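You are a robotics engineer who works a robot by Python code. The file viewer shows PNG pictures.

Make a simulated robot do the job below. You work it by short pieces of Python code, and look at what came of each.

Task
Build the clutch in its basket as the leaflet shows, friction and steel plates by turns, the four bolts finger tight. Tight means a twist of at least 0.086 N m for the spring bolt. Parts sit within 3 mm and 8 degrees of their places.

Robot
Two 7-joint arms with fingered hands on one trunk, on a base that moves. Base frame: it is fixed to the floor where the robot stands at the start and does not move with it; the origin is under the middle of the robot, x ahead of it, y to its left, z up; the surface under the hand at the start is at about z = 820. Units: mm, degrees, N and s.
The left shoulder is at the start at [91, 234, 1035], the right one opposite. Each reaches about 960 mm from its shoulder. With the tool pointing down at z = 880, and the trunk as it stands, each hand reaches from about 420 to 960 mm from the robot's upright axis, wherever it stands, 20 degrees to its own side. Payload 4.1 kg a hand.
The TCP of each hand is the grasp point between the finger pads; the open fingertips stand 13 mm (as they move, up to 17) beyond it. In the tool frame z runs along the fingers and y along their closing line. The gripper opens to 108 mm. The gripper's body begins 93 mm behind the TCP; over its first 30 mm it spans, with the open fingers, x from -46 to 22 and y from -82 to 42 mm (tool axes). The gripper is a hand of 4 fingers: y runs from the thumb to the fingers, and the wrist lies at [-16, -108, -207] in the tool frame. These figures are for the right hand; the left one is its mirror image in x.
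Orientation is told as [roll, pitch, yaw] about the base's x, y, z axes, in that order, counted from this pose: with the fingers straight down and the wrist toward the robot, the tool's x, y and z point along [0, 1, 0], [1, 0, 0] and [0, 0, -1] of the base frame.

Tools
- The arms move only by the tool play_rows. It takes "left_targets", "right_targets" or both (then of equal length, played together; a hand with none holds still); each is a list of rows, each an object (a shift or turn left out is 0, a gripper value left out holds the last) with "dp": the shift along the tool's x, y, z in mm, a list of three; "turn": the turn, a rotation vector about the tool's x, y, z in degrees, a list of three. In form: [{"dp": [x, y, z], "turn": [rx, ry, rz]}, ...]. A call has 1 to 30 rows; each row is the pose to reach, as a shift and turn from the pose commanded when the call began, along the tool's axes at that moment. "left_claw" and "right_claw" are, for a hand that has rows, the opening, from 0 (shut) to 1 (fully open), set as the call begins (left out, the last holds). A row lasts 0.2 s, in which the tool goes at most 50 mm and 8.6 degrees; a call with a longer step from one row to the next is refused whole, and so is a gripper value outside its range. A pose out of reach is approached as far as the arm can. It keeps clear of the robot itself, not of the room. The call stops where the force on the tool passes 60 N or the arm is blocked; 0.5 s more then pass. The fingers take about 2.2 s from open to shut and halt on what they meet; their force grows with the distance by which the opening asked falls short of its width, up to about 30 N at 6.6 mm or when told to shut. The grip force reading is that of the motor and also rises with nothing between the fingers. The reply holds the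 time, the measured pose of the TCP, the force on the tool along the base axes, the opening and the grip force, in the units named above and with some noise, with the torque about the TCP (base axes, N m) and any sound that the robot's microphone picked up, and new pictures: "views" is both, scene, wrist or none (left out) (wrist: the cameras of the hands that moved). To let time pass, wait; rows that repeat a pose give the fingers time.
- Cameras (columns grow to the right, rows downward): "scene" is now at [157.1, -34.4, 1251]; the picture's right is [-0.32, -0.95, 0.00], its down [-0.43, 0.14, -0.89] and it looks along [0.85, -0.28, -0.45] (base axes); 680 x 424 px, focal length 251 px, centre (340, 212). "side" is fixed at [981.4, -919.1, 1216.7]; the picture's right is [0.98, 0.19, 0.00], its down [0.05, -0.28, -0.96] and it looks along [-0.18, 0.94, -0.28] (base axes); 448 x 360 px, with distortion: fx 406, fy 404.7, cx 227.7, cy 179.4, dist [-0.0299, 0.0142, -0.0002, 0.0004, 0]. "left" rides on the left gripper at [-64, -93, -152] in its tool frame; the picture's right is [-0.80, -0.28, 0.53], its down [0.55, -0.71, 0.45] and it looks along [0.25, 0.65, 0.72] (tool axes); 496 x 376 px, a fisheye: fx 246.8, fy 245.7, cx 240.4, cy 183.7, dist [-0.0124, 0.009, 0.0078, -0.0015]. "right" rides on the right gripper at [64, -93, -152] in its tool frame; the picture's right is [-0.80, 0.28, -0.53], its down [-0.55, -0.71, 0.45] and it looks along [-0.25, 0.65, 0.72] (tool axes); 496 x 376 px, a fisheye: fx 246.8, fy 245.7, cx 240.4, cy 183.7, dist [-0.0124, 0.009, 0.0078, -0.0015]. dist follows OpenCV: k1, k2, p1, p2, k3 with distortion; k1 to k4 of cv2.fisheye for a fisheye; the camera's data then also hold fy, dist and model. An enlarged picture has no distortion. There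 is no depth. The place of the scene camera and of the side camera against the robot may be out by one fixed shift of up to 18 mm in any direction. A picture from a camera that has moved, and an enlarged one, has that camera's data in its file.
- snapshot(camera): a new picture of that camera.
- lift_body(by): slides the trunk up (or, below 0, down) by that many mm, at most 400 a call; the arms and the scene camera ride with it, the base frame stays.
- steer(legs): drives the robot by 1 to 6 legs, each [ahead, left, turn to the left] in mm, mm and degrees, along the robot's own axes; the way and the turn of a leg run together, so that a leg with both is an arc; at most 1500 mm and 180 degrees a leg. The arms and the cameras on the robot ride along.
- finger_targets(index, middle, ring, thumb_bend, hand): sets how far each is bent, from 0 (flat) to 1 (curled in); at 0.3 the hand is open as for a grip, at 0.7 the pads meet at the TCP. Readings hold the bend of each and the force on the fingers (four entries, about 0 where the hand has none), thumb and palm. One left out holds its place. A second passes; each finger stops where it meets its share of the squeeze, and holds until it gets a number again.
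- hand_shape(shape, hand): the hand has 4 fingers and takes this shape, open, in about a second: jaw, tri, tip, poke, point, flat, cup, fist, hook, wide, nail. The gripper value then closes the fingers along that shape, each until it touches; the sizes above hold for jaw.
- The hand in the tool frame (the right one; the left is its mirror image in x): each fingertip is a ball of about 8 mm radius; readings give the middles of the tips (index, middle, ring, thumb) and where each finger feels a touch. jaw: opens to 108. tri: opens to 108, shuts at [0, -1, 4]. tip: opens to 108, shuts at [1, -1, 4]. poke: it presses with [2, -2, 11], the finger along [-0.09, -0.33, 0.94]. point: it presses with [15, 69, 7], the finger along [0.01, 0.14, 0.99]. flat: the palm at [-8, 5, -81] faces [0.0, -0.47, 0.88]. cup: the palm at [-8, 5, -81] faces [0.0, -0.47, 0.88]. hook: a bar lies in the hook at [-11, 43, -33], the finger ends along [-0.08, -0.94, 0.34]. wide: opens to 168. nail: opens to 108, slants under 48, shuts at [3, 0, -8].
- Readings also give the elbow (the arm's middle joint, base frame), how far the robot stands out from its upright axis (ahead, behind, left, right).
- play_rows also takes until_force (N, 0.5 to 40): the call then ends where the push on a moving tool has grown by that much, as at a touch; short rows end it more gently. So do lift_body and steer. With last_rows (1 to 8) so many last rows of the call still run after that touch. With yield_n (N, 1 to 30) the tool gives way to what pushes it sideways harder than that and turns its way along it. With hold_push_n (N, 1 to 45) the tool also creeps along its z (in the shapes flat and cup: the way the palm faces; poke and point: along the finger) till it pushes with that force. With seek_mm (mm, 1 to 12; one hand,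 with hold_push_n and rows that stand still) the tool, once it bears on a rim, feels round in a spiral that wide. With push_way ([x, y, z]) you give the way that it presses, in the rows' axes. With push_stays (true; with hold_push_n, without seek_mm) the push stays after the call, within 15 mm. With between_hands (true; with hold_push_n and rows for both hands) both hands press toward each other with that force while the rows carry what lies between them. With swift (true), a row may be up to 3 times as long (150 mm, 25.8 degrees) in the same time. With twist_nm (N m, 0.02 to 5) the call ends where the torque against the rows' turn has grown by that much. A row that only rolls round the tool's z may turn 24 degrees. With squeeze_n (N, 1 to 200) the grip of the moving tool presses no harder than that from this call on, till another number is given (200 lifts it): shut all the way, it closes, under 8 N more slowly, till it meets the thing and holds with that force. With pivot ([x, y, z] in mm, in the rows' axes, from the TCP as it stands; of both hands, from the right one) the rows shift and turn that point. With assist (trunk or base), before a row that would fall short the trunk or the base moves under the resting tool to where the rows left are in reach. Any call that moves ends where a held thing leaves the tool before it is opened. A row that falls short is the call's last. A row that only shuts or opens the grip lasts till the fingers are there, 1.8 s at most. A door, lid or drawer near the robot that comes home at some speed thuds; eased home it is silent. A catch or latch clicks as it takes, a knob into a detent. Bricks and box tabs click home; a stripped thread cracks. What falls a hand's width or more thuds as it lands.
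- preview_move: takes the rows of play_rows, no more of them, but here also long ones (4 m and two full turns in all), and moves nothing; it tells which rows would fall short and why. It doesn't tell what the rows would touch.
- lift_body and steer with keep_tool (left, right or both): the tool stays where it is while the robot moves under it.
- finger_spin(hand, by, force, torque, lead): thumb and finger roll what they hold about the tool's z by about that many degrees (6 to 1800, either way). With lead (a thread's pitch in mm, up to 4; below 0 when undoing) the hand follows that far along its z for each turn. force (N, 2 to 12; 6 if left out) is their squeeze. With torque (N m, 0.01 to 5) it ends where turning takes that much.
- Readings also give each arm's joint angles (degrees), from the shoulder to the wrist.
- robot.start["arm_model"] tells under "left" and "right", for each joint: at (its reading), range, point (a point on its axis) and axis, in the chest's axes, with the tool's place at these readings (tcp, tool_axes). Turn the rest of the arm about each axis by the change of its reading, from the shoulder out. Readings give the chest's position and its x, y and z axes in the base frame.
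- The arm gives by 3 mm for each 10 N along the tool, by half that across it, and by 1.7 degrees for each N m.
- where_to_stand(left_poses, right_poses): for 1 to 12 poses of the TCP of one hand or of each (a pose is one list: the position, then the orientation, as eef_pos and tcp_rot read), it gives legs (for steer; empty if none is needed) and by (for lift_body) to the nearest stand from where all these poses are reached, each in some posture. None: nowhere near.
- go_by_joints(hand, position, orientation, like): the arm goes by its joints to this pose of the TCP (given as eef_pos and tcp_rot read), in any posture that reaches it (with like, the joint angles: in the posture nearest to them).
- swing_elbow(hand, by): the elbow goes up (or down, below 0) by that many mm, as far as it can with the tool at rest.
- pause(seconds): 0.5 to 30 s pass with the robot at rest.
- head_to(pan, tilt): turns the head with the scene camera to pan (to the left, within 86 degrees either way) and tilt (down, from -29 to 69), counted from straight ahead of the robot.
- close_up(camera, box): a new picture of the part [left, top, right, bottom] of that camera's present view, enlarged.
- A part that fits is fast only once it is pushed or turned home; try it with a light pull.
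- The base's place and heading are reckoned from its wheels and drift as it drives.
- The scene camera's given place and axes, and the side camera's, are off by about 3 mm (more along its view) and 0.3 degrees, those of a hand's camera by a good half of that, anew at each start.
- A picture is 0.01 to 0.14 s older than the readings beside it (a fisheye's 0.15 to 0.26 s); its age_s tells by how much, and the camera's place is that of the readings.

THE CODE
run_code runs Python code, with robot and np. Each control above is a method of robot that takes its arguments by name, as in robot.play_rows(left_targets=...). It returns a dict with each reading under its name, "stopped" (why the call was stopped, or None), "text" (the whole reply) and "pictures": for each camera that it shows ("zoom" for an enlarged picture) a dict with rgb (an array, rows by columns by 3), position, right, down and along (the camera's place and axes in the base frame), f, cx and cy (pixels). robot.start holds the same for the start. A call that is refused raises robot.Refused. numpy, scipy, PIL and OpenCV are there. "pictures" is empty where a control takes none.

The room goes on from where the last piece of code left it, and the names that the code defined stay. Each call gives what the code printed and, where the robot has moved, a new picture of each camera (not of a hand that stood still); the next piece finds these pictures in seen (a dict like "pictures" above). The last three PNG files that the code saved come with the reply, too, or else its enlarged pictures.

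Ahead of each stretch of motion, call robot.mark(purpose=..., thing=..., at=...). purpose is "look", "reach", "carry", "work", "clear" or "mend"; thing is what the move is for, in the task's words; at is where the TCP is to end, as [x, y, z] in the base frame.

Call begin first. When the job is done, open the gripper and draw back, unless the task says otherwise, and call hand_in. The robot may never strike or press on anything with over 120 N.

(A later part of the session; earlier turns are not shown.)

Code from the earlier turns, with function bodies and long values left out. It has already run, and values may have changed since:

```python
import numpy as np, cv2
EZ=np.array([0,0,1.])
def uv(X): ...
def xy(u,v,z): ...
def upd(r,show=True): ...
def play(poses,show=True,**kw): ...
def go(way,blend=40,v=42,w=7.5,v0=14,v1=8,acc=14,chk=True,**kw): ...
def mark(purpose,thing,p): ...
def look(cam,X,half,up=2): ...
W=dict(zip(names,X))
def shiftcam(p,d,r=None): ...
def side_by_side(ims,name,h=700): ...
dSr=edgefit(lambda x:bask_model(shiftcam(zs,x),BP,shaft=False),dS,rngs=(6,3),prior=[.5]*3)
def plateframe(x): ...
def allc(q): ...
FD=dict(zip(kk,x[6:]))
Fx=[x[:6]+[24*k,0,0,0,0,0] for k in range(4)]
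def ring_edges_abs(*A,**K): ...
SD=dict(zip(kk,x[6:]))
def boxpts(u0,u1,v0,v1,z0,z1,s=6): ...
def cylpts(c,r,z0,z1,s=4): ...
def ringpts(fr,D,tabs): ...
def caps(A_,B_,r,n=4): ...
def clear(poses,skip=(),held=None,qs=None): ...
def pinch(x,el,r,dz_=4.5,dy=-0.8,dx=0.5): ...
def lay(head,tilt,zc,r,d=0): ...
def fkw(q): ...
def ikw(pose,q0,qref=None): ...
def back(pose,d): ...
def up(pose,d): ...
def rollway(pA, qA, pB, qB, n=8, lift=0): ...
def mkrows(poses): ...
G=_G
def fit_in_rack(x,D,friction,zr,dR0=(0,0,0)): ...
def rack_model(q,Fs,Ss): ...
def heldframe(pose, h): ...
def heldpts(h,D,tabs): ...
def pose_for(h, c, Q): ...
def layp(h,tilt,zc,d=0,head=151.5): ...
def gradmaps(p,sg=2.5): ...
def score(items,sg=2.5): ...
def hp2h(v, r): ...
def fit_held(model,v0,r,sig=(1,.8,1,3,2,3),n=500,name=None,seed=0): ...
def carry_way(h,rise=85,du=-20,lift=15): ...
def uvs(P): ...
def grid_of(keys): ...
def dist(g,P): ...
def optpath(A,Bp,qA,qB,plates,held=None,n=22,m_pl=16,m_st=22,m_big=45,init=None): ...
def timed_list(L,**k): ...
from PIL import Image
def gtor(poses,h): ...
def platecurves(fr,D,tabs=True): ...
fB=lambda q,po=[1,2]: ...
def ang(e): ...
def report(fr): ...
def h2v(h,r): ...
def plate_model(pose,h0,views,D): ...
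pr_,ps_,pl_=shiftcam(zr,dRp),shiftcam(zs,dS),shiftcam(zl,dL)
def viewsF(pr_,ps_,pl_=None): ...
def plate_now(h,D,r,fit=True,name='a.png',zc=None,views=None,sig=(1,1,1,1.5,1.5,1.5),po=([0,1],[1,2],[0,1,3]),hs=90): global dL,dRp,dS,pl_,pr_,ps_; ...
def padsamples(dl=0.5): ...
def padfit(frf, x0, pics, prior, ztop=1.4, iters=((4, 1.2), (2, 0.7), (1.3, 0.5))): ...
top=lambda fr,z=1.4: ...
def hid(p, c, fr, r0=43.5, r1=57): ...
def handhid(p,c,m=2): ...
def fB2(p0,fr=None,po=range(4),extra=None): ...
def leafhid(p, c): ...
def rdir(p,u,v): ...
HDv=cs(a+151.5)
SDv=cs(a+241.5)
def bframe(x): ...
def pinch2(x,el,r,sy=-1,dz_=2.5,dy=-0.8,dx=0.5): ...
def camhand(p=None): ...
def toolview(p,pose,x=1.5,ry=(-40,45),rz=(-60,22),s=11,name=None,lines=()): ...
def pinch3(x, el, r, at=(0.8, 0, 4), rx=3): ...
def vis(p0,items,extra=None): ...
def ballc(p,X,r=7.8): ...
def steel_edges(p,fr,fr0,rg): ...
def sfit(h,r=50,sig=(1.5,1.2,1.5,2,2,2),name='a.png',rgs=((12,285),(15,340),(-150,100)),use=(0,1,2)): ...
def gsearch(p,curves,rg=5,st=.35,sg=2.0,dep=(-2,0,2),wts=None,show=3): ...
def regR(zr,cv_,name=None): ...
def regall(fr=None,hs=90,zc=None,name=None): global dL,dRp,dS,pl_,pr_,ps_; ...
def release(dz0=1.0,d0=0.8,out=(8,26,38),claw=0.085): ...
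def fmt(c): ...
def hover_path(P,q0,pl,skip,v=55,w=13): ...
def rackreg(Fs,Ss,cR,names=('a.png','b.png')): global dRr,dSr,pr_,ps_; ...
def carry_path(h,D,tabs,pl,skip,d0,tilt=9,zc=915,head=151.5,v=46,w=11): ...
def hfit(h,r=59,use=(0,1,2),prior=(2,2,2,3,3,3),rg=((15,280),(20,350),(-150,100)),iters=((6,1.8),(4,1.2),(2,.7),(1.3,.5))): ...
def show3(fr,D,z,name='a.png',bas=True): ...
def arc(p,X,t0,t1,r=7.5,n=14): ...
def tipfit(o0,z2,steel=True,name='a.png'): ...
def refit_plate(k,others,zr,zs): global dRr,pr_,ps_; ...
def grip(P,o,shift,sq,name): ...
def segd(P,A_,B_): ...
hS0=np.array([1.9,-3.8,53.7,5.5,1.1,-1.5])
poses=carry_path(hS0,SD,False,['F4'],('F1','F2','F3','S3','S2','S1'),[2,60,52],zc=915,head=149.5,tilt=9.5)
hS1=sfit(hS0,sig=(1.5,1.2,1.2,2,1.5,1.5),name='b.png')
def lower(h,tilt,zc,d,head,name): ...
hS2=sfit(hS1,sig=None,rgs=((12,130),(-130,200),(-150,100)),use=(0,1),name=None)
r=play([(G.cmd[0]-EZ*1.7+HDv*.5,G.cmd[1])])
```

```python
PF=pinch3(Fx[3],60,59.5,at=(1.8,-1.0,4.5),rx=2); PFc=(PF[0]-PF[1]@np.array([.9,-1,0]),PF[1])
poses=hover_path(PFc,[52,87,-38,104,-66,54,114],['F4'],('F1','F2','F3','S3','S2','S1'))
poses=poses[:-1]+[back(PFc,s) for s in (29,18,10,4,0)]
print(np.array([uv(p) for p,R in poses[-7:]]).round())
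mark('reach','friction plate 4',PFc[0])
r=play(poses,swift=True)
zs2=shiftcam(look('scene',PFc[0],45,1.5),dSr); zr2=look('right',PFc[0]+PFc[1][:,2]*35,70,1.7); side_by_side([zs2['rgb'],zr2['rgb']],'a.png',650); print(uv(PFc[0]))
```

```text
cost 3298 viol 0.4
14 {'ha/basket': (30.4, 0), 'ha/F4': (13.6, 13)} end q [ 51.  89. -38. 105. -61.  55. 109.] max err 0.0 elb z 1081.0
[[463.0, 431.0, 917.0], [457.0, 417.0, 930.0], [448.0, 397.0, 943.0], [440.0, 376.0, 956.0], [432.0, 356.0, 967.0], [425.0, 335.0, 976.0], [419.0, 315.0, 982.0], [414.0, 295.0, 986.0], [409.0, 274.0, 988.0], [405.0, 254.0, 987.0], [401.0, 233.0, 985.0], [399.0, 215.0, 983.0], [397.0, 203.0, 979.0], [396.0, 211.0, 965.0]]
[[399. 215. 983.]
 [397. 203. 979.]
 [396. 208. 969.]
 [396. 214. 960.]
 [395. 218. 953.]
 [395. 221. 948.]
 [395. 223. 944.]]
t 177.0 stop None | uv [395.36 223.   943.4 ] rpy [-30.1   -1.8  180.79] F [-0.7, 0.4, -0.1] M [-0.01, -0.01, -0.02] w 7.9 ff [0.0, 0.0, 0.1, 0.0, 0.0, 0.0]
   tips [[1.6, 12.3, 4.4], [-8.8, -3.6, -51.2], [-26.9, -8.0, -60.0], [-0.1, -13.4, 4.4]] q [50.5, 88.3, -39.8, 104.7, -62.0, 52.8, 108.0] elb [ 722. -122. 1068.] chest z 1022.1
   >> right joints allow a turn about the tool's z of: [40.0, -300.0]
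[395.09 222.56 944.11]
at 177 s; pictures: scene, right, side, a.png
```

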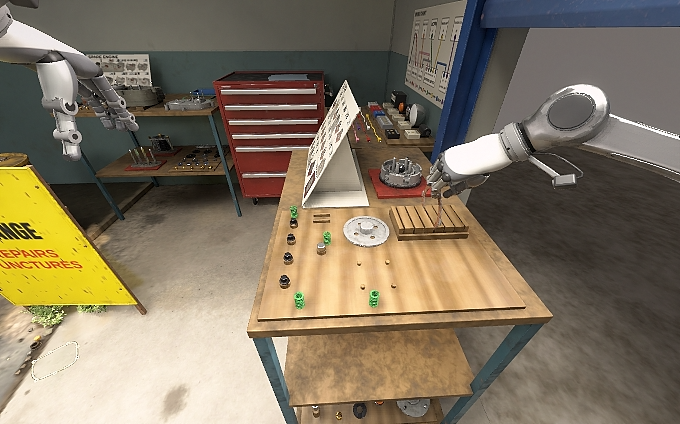

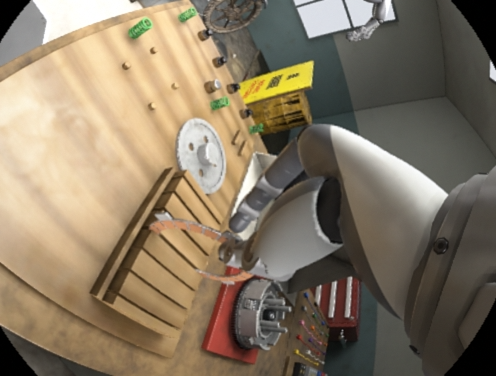

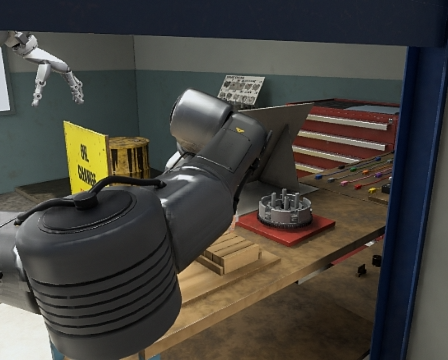

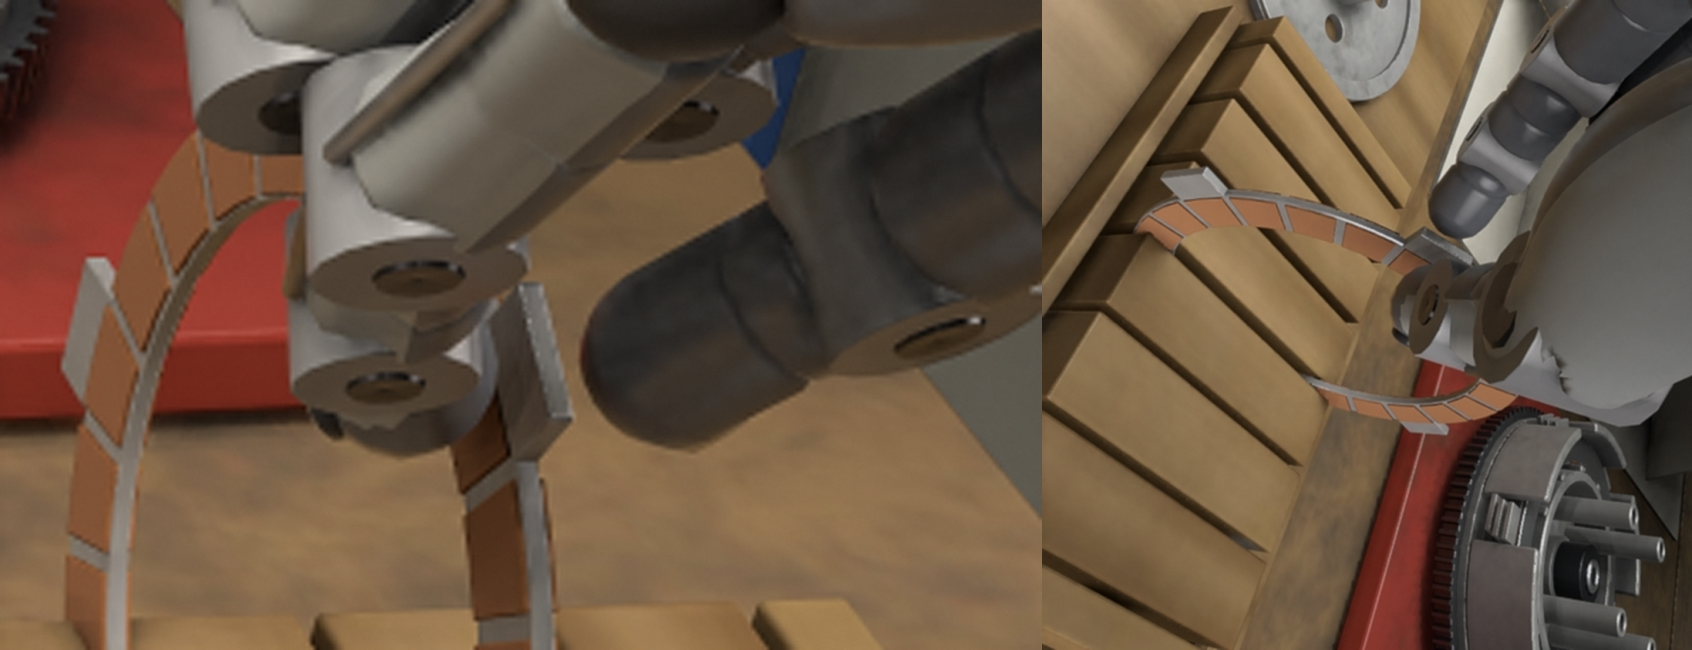

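```python
r=play([G.cmd]*3,right_claw=0,squeeze_n=22)
hF0=np.array([2.8,-2.2,61,3.6,1.1,-1.8])
def carry_free(h,D,tabs,skip,d0,tilt=9,zc=915,head=151.5,v=46,w=11):
    return carry_path(h,D,tabs,[],skip,d0,tilt,zc,head,v,w)
poses=carry_free(hF0,FD,True,('F1','F2','F3','F4','S3','S2','S1'),[0,58,56],zc=916,head=151)
if min(r['right_finger forces'][0],r['right_finger forces'][4])>10:
    mark('carry','friction plate 4',poses[-1][0])
    r=play(poses,swift=True)
    r=robot.pause(seconds=0.5); upd(r)
    regall(heldframe(G.cmd,hF0),zc=898,hs=100)
    h1=hfit(hF0); print(h1); show3(heldframe(G.cmd,h1),FD,1.5)
```

```text
t 178.3 stop None | uv [395.2  222.88 943.3 ] rpy [-30.1   -1.8  180.79] F [-0.5, -0.2, -1.1] M [-0.01, 0.02, 0.01] w 0.0 ff [20.2, 0.1, 0.0, 0.1, 20.1, 0.0]
   tips [[2.2, 6.1, 4.3], [-8.9, -3.3, -57.2], [-27.6, -6.6, -65.5], [1.2, -5.6, 3.3]] q [50.4, 88.3, -39.8, 104.7, -62.0, 52.8, 108.0] elb [ 722. -122. 1068.] chest z 1022.1
   >> right_mean force: [-0.11, -0.03, 0.07] | right_touch: [[1.4, 2.3, 3.9], -, -, [1.9, 0.4, 3.3]] | right joints allow a turn about the tool's z of: [40.0, -300.0]
cost 4239 viol 6.1
19 {'ha/basket': (21.6, 15), 'he/rack': (26.0, 0), 'he/basket': (11.3, 15)} max err 0.0 elb z 1074.0
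[[395.0, 223.0, 953.0], [395.0, 223.0, 971.0], [395.0, 235.0, 991.0], [395.0, 271.0, 998.0], [398.0, 287.0, 998.0], [401.0, 295.0, 995.0], [404.0, 305.0, 992.0], [407.0, 317.0, 988.0], [410.0, 333.0, 984.0], [414.0, 352.0, 979.0], [417.0, 374.0, 974.0], [420.0, 396.0, 968.0], [423.0, 415.0, 963.0], [427.0, 430.0, 958.0], [430.0, 440.0, 953.0], [432.0, 445.0, 947.0], [435.0, 447.0, 943.0], [436.0, 448.0, 939.0], [436.0, 448.0, 927.0]]
[28. 28. 28. 28. 33. 38. 41. 42. 42. 40. 37. 33. 28. 22. 15.  9.  5.  2.  1.]
t 182.6 stop None | uv [435.57 447.35 927.1 ] rpy [ -8.2   77.1  -36.31] F [-0.5, 0.3, 0.4] M [-0.03, 0.01, 0.01] w 0.0 ff [21.1, 0.1, 0.1, 0.1, 20.9, 0.0]
   tips [[2.2, 6.1, 4.3], [-9.0, -2.9, -63.3], [-27.9, -4.9, -71.2], [1.2, -5.6, 3.3]] q [64.1, 58.8, -39.1, 44.6, -73.6, 81.3, -61.6] elb [ 605.   28. 1001.] chest z 1022.7
   >> right_touch: [[1.8, 2.1, 3.3], -, -, [2.1, -0.7, 3.0]] | right joints allow a turn about the tool's z of: [20.0, -110.0]
t 183.1 stop None | uv [435.78 447.89 927.2 ] rpy [ -8.5   77.   -36.61] F [0.2, 0.4, -0.8] M [0.04, -0.05, -0.04] w 0.0 ff [20.9, 0.0, 0.0, 0.0, 20.6, 0.0]
   tips [[2.2, 6.1, 4.3], [-9.0, -2.9, -63.3], [-27.9, -4.9, -71.2], [1.2, -5.6, 3.3]] q [64.1, 58.7, -39.1, 44.4, -73.6, 81.3, -61.5] elb [ 608.   29. 1000.] chest z 1022.7
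   >> right_mean force: [0.2, 0.34, -0.4] | right_touch: [[2.1, 1.6, 4.2], -, -, [1.6, -0.5, 2.5]]
gsearch [ 0.83  1.3  -1.85  2.  ] next [ 0.77  2.35 -1.5   0.  ]
fit [-0.49  0.04 -3.29 -0.12  0.16 -0.09] med 0.6 n 197
dS [ 0.21 -0.03 -0.44] dL [ 0.92  1.47 -3.1 ] camhand-cmd [1.72 3.11 0.12]
padfit [ 1.59  2.27  2.37  3.01  0.21 -1.62] 285.2
centre: far -0.03 side 1.08 z 914.64 | e1 az 331.91 | tilt far-down 9.54 side-down -0.28
[ 1.76 -0.83 61.28  3.01  0.21 -1.62]
at 183 s; pictures: scene, right, side, a.png
```

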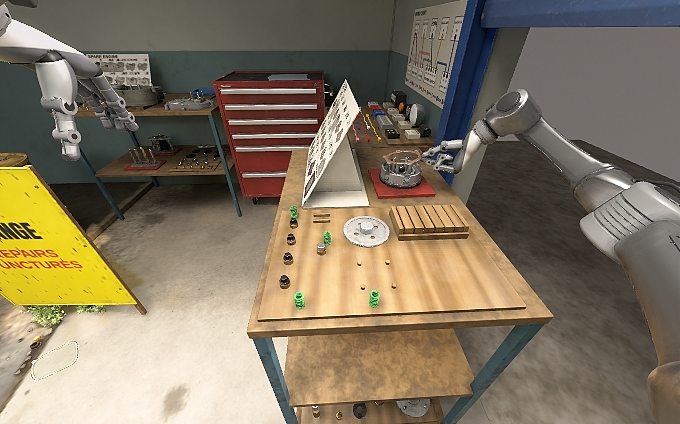

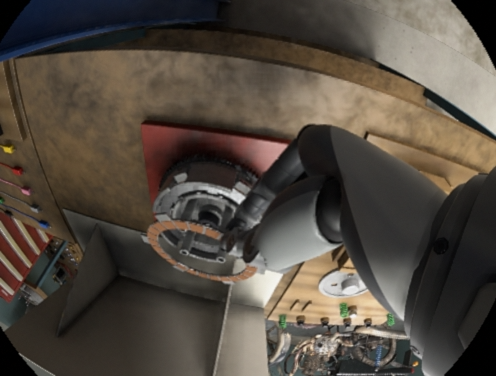

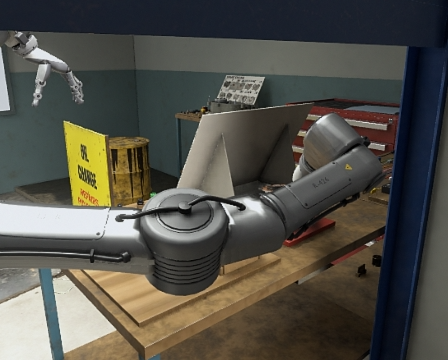

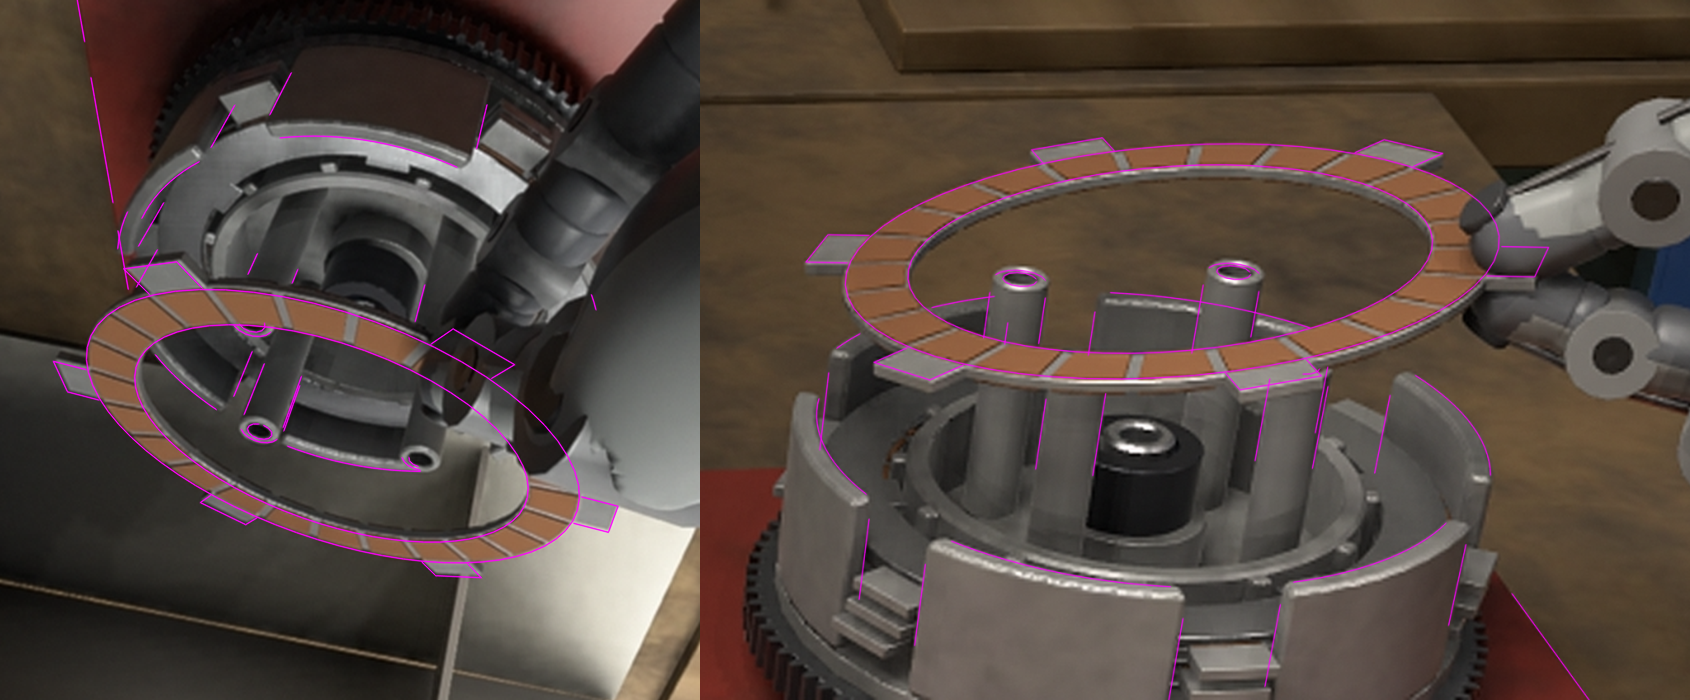

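```python
lower(h1,8.6,880.8,0.1,151.0,'friction plate 4')
h2=hfit(h1,rg=((15,280),(-80,200),(-150,100)),iters=((3,1),(2,.7),(1.3,.5))); show3(heldframe(G.cmd,h2),FD,1.5)
```

```text
t 184.9 stop None | uv [437.78 448.39 891.9 ] rpy [ -8.2   78.5  -36.91] F [-1.1, -0.5, 0.1] M [0.04, -0.03, -0.01] w 0.0 ff [21.0, 0.1, 0.1, 0.0, 20.8, 0.0]
   tips [[2.2, 6.1, 4.3], [-9.0, -2.9, -63.3], [-27.9, -4.9, -71.2], [1.2, -5.6, 3.3]] q [59.8, 58.2, -38.1, 46.1, -72.7, 77.4, -63.0] elb [608.  19. 978.] chest z 1022.7
   >> right_touch: [[2.1, 2.0, 3.5], -, -, [1.4, -1.1, 3.0]] | right joints allow a turn about the tool's z of: [30.0, -90.0]
t 185.4 stop None | uv [437.76 448.25 891.7 ] rpy [ -8.2   78.5  -37.11] F [0.3, -0.2, -0.4] M [-0.01, 0.0, 0.01] w 0.0 ff [21.0, 0.1, 0.0, 0.1, 20.7, 0.1]
   tips [[2.2, 6.1, 4.3], [-9.0, -2.9, -63.3], [-27.9, -4.9, -71.2], [1.2, -5.6, 3.3]] q [59.8, 58.2, -38.1, 46.1, -72.7, 77.4, -62.9] elb [609.  23. 975.] chest z 1022.7
   >> right_mean force: [0.09, -0.44, -0.37] | right_touch: [[2.2, 1.8, 4.0], -, -, [1.9, -1.8, 2.5]]
gsearch [ 0.84  1.65 -2.55 -2.  ] next [ 0.8   0.6  -1.15  2.  ]
fit [ 0.72 -0.94 -2.06  0.04  0.16  0.02] med 0.58 n 253
dS [ 0.34  0.08 -0.6 ] dL [ 1.07  1.41 -3.11] camhand-cmd [ 2.72  4.8  -0.91]
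padfit [ 1.18  2.24  1.82  3.66 -0.28 -1.58] 221.7
centre: far -0.33 side 0.90 z 881.63 | e1 az 331.48 | tilt far-down 7.91 side-down -0.13
at 185 s; pictures: scene, right, side, a.png
```

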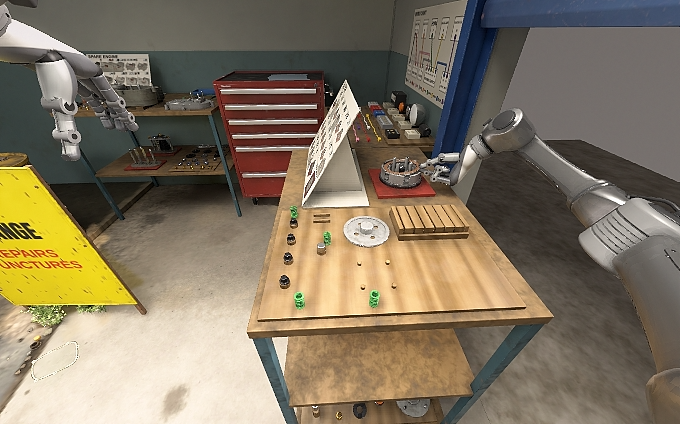

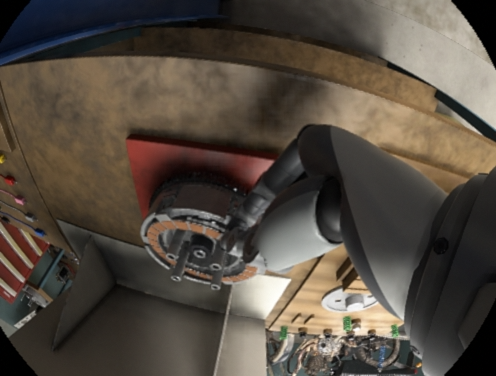

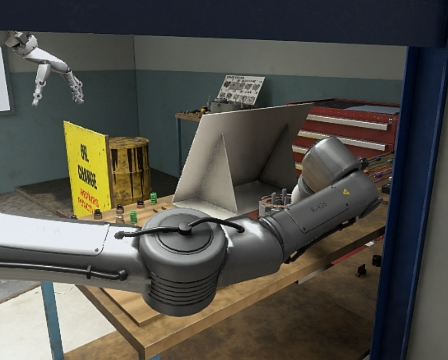

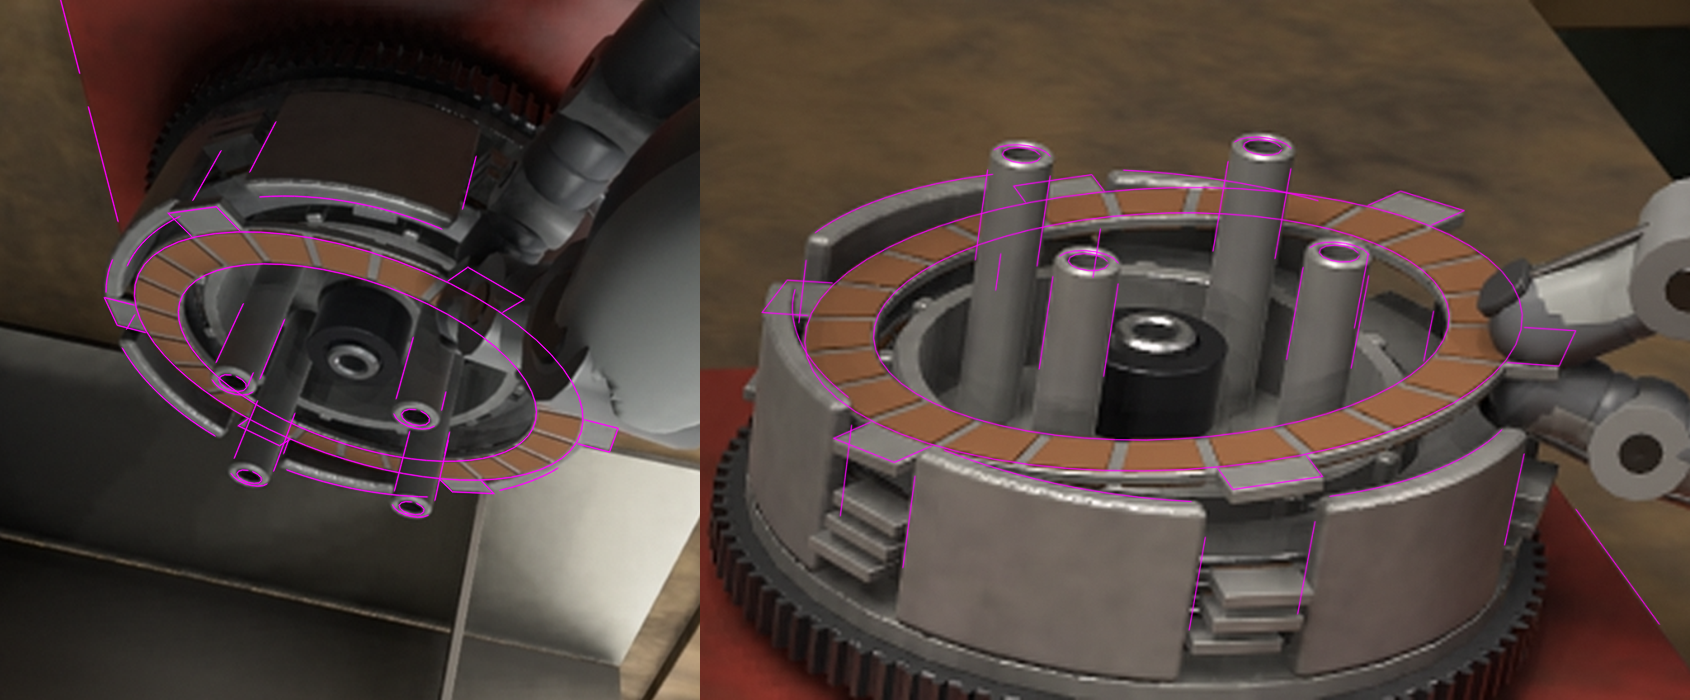

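```python
Pn=(G.cmd[0]+HDv*1.0-SDv*0.9,G.cmd[1])
r=play([Pn,(Pn[0]-EZ*1.9,Pn[1])])
regall(heldframe(G.cmd,h2),zc=878); h3=hfit(h2,rg=((15,280),(-80,200),(-150,100)),iters=((3,1),(2,.7),(1.3,.5)),use=(1,2)); show3(heldframe(G.cmd,h3),FD,1.5)
```

```text
t 186.1 stop None | uv [436.56 450.35 890.5 ] rpy [ -8.2   78.5  -37.01] F [-0.6, 0.3, 0.1] M [0.01, -0.01, 0.01] w 0.0 ff [21.0, 0.1, 0.0, 0.0, 20.8, 0.0]
   tips [[2.2, 6.1, 4.3], [-9.0, -2.9, -63.3], [-27.9, -4.9, -71.2], [1.2, -5.6, 3.3]] q [59.8, 57.9, -38.2, 45.6, -72.8, 77.3, -63.3] elb [610.  22. 979.] chest z 1022.6
   >> right_touch: [[1.7, 2.0, 4.4], -, -, [2.0, -1.2, 3.0]] | right joints allow a turn about the tool's z of: [30.0, -90.0]
gsearch [ 0.82  0.95  0.6  -2.  ] next [0.81 0.6  1.65 0.  ]
fit [-0.92  0.1   0.58 -0.02  0.2  -0.02] med 0.55 n 248
dS [ 0.42  0.23 -0.63] dL [ 1.14  1.49 -3.2 ] camhand-cmd [ 2.53  3.19 -1.21]
padfit [ 1.18  2.99  1.77  3.95 -0.43 -1.59] 125.8
centre: far 0.52 side 0.18 z 879.29 | e1 az 331.63 | tilt far-down 7.63 side-down -0.12
at 186 s; pictures: scene, side, a.png
```

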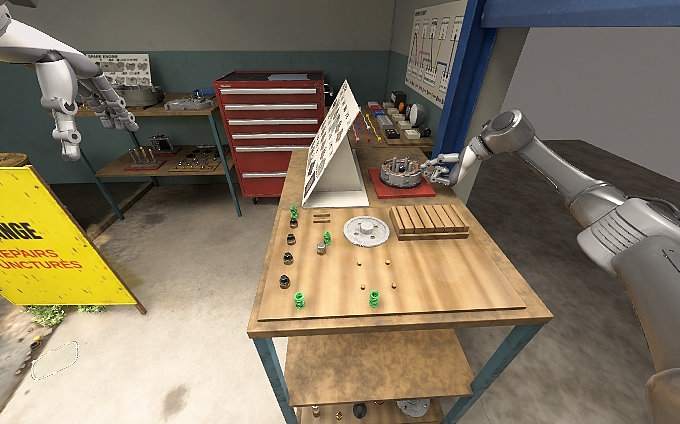

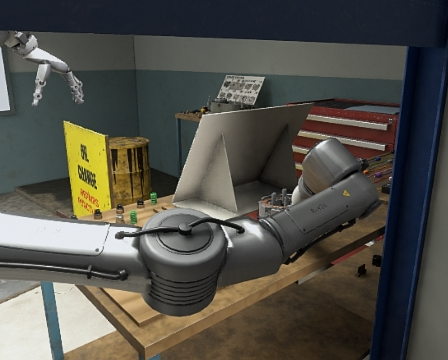

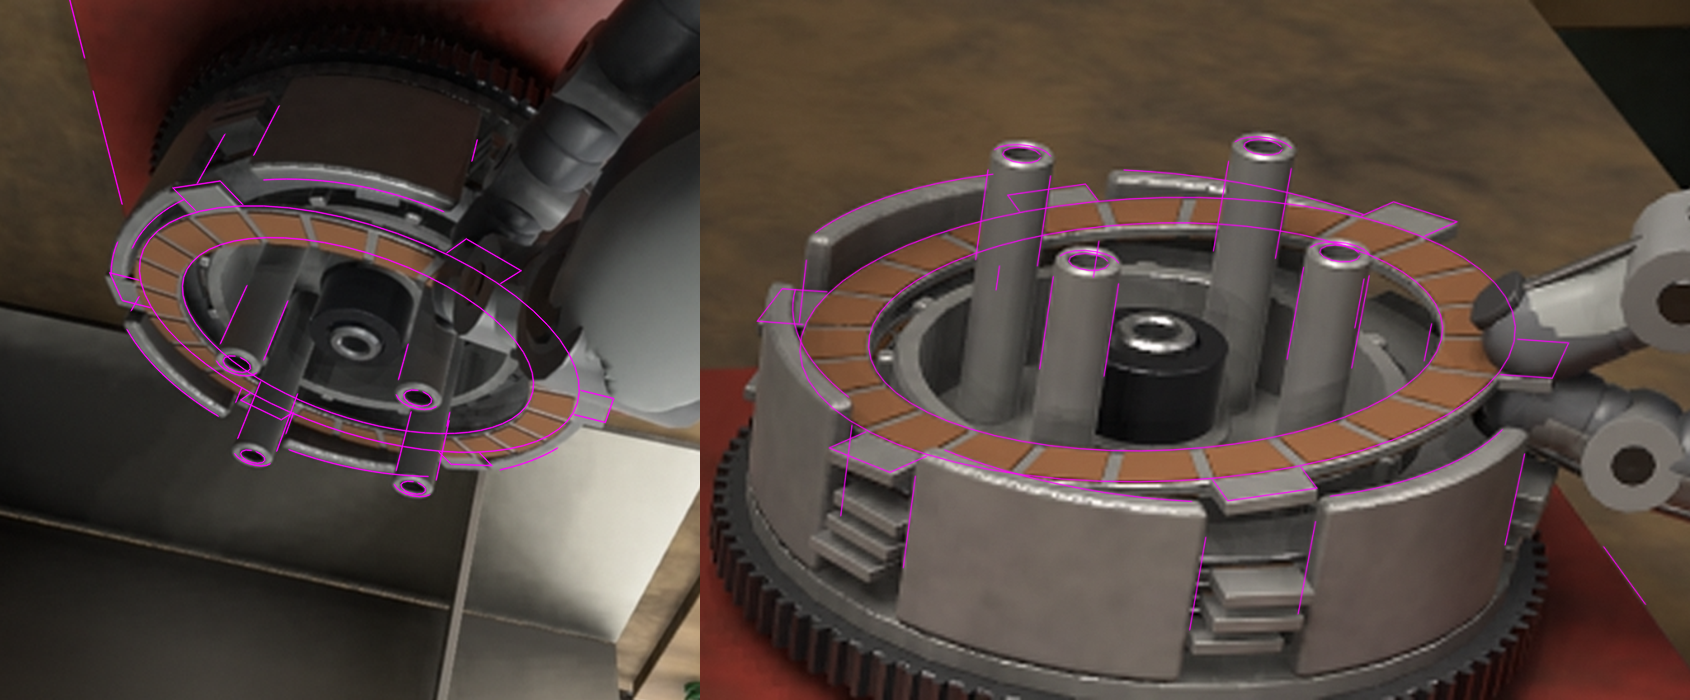

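```python
mark('clear','friction plate 4',G.cmd[0]-HDv*38)
release(dz0=3.2,d0=-0.3)
regall(None,zc=872)
x=padfit(bframe,[0,0,872.2,331.5,0,0],[(pr_,(-10,290)),(ps_,(-70,270)),(pl_,(-150,100))],np.array([2,2,2,3,2,2.]),iters=((6,1.8),(4,1.2),(2,.7),(1.3,.5)))
show3(bframe(x),FD,1.5,bas=False); F4in=x; Image.fromarray(ps_['rgb']).save('b.png')
```

```text
t 187.6 stop None | uv [468.64 431.2  897.2 ] rpy [ -8.4   78.4  -37.31] F [0.2, -1.1, -0.2] M [-0.03, 0.0, -0.03] w 10.8 ff [0.0, 0.0, 0.0, 0.1, 0.0, 0.0]
   tips [[0.6, 12.1, 3.9], [-9.2, -4.0, -56.4], [-28.7, -6.5, -64.8], [0.2, -13.6, 3.4]] q [57.6, 61.6, -36.8, 47.5, -71.1, 79.0, -64.3] elb [629.   4. 978.] chest z 1022.7
   >> right joints allow a turn about the tool's z of: [30.0, -100.0]
t 188.1 stop None | uv [468.64 431.2  897.1 ] rpy [ -8.5   78.4  -37.31] F [-0.6, -0.3, -0.9] M [0.04, 0.01, 0.02] w 10.8 ff [0.1, 0.1, 0.0, 0.0, 0.1, 0.0]
   tips [[0.6, 12.1, 3.9], [-9.8, -3.4, -53.2], [-27.0, -8.8, -60.0], [0.2, -13.6, 3.4]] q [57.6, 61.5, -36.9, 47.4, -71.1, 79.0, -64.4] elb [629.   4. 978.] chest z 1022.7
   >> right_mean force: [0.3, 0.13, -0.17]
gsearch [ 0.84  1.3  -1.85  2.  ] next [ 0.78  1.65 -2.9   0.  ]
fit [ 0.45 -1.11 -2.28 -0.13  0.15 -0.07] med 0.6 n 306
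dS [ 0.39  0.25 -0.52] dL [ 1.27  1.44 -3.13] camhand-cmd [ 3.02  3.32 -0.63]
padfit [ -0.67  -0.4  872.02 332.03   0.07  -0.11] 210.3
at 188 s; pictures: scene, right, side, a.png, b.png
```

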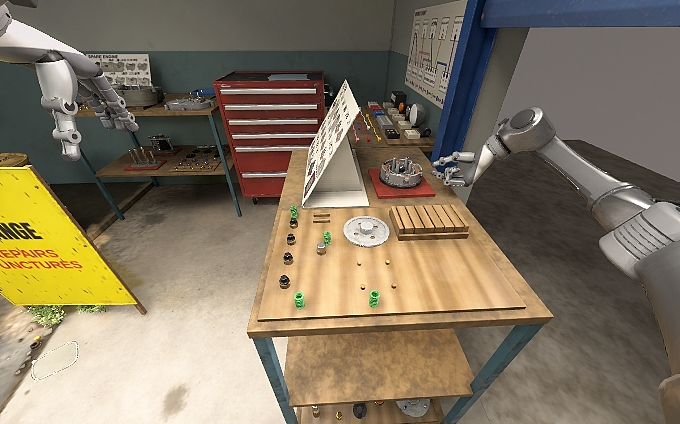

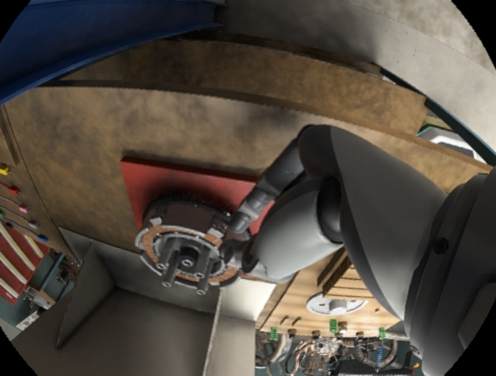

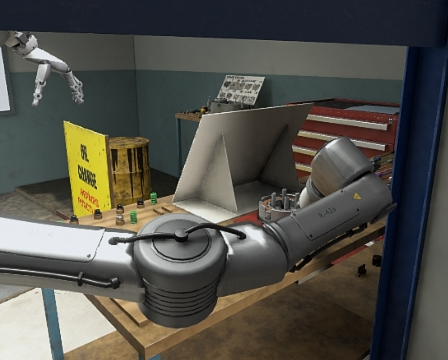

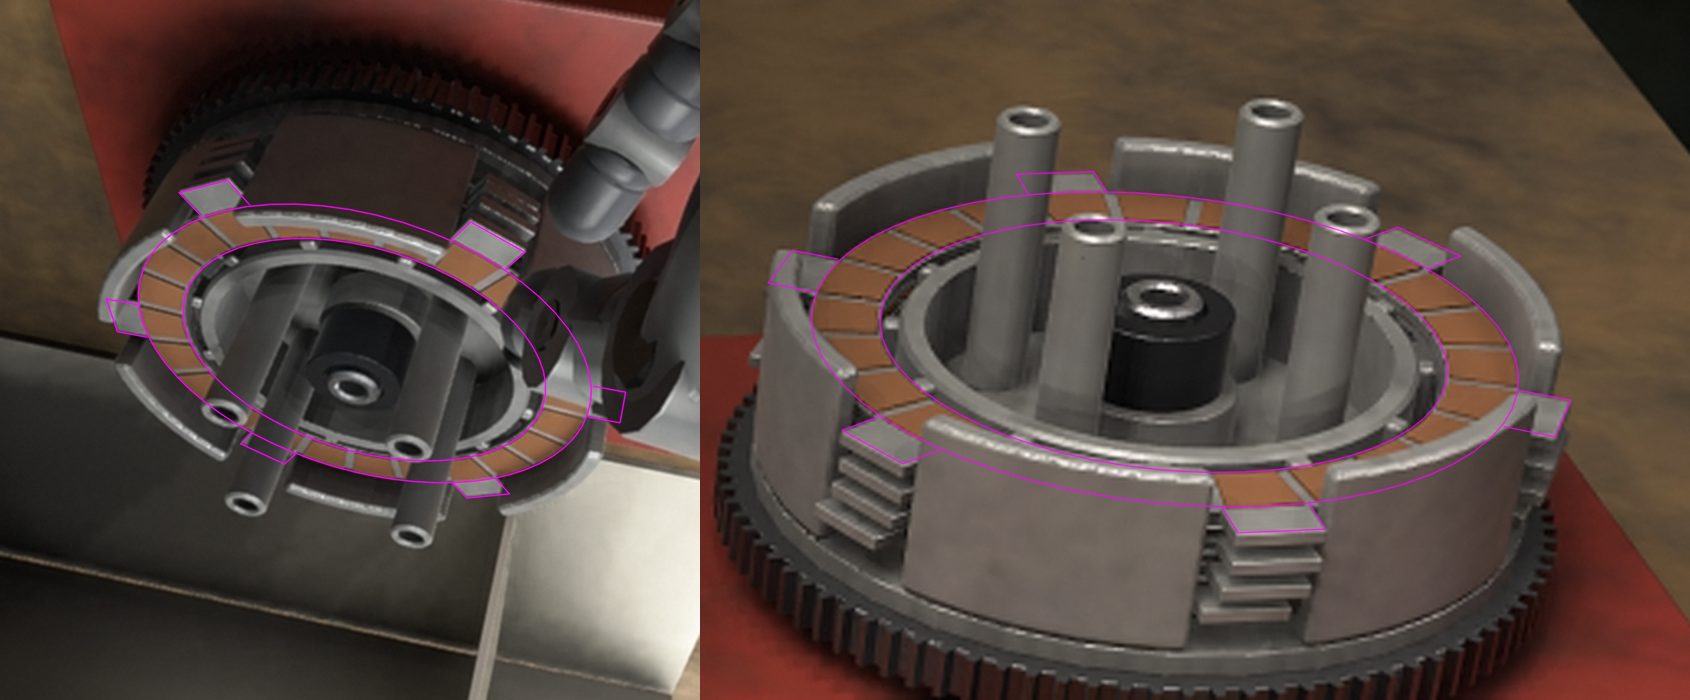

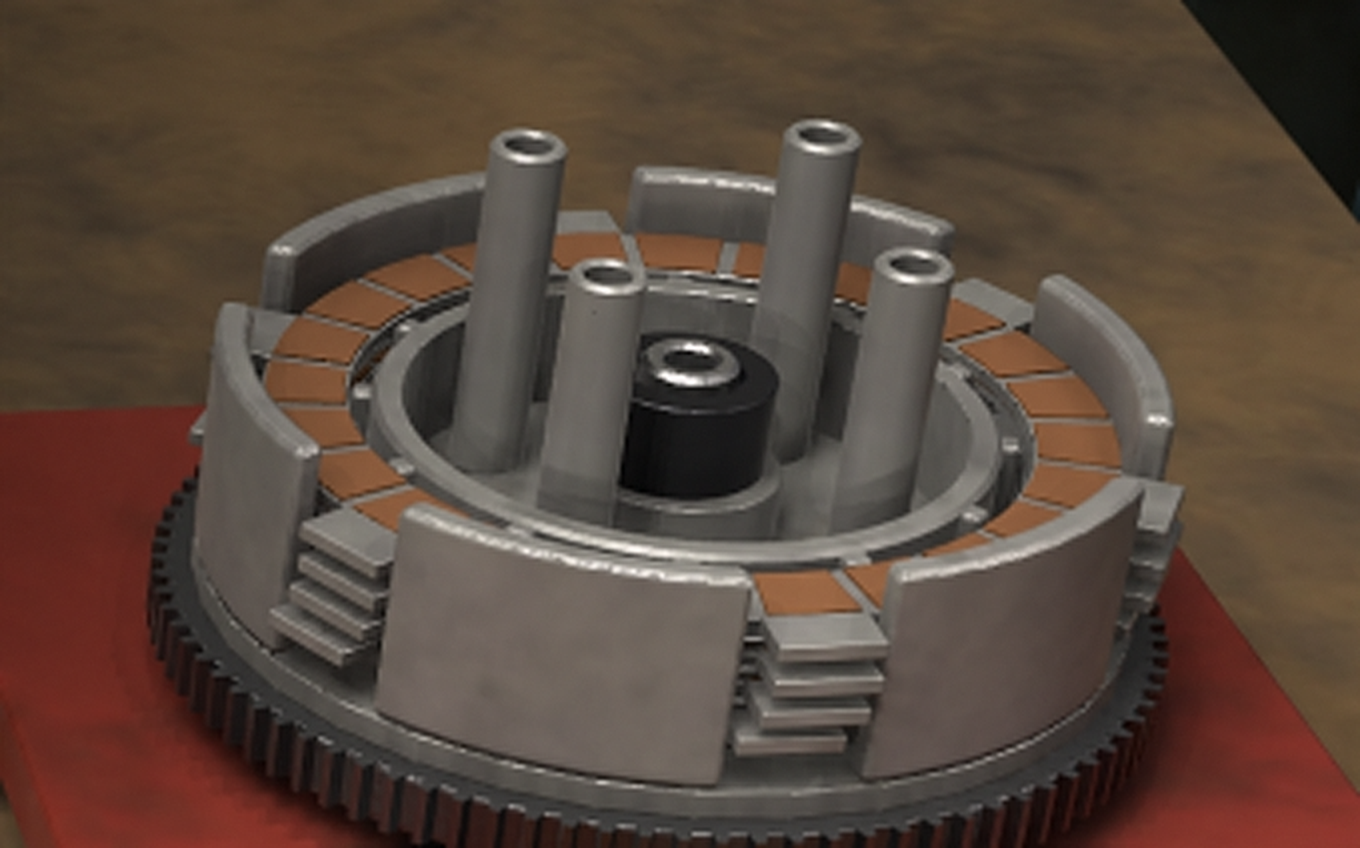

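```python
print({k:np.round(uv(v),1).tolist() if np.shape(v)==(3,) else v for k,v in W.items()})
cP=xy(133.4,172.3,843); cPP=xy(242,237,838)
ims=[look(c,cP,28,1)['rgb'] for c in ('scene','left','side')]; side_by_side(ims,'a.png',560)
ims=[look(c,cPP,75,1.5)['rgb'] for c in ('scene','left')]; side_by_side(ims,'b.png',700)
zl=look('left',xy(135,440,920),150,3); Image.fromarray(zl['rgb']).save('c.png')
```

```text
{'postA': [363.8, 104.7, 878.1], 'postB': [403.2, 107.7, 878.0], 'postC': [406.3, 68.3, 878.0], 'postD': [367.0, 65.3, 878.1], 'shaft': [384.4, 478.8, 881.2], 'redNR': [300.3, 390.9, 832.5], 'redFR': [473.3, 395.1, 832.2], 'sleeve': [285.8, 84.3, 842.5], 'sprL': [60.5, 309.7, 857.4], 'sprM': [146.4, 201.7, 857.5], 'sprN': [95.7, 41.4, 857.7], 'sprF': [227.8, 38.1, 857.5], 'push': [133.4, 172.3, 851.0], 'b1': [63.5, 266.8, 852.4], 'b2': [63.4, 207.2, 852.3], 'b3': [63.1, 147.4, 852.4], 'b4': [63.5, 87.8, 852.3], 'washer': [132.6, 89.2, 832.5], 'peg1': [272.7, 132.2, 835.5], 'peg2': [212.8, 132.3, 835.7], 'peg3': [213.0, 72.6, 835.5], 'ppA': [230.7, 262.5, 832.6], 'ppB': [216.5, 225.3, 833.2], 'ppC': [253.8, 211.6, 833.1], 'ppD': [267.3, 248.7, 833.2]}
at 188 s; pictures: a.png, b.png, c.png
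```

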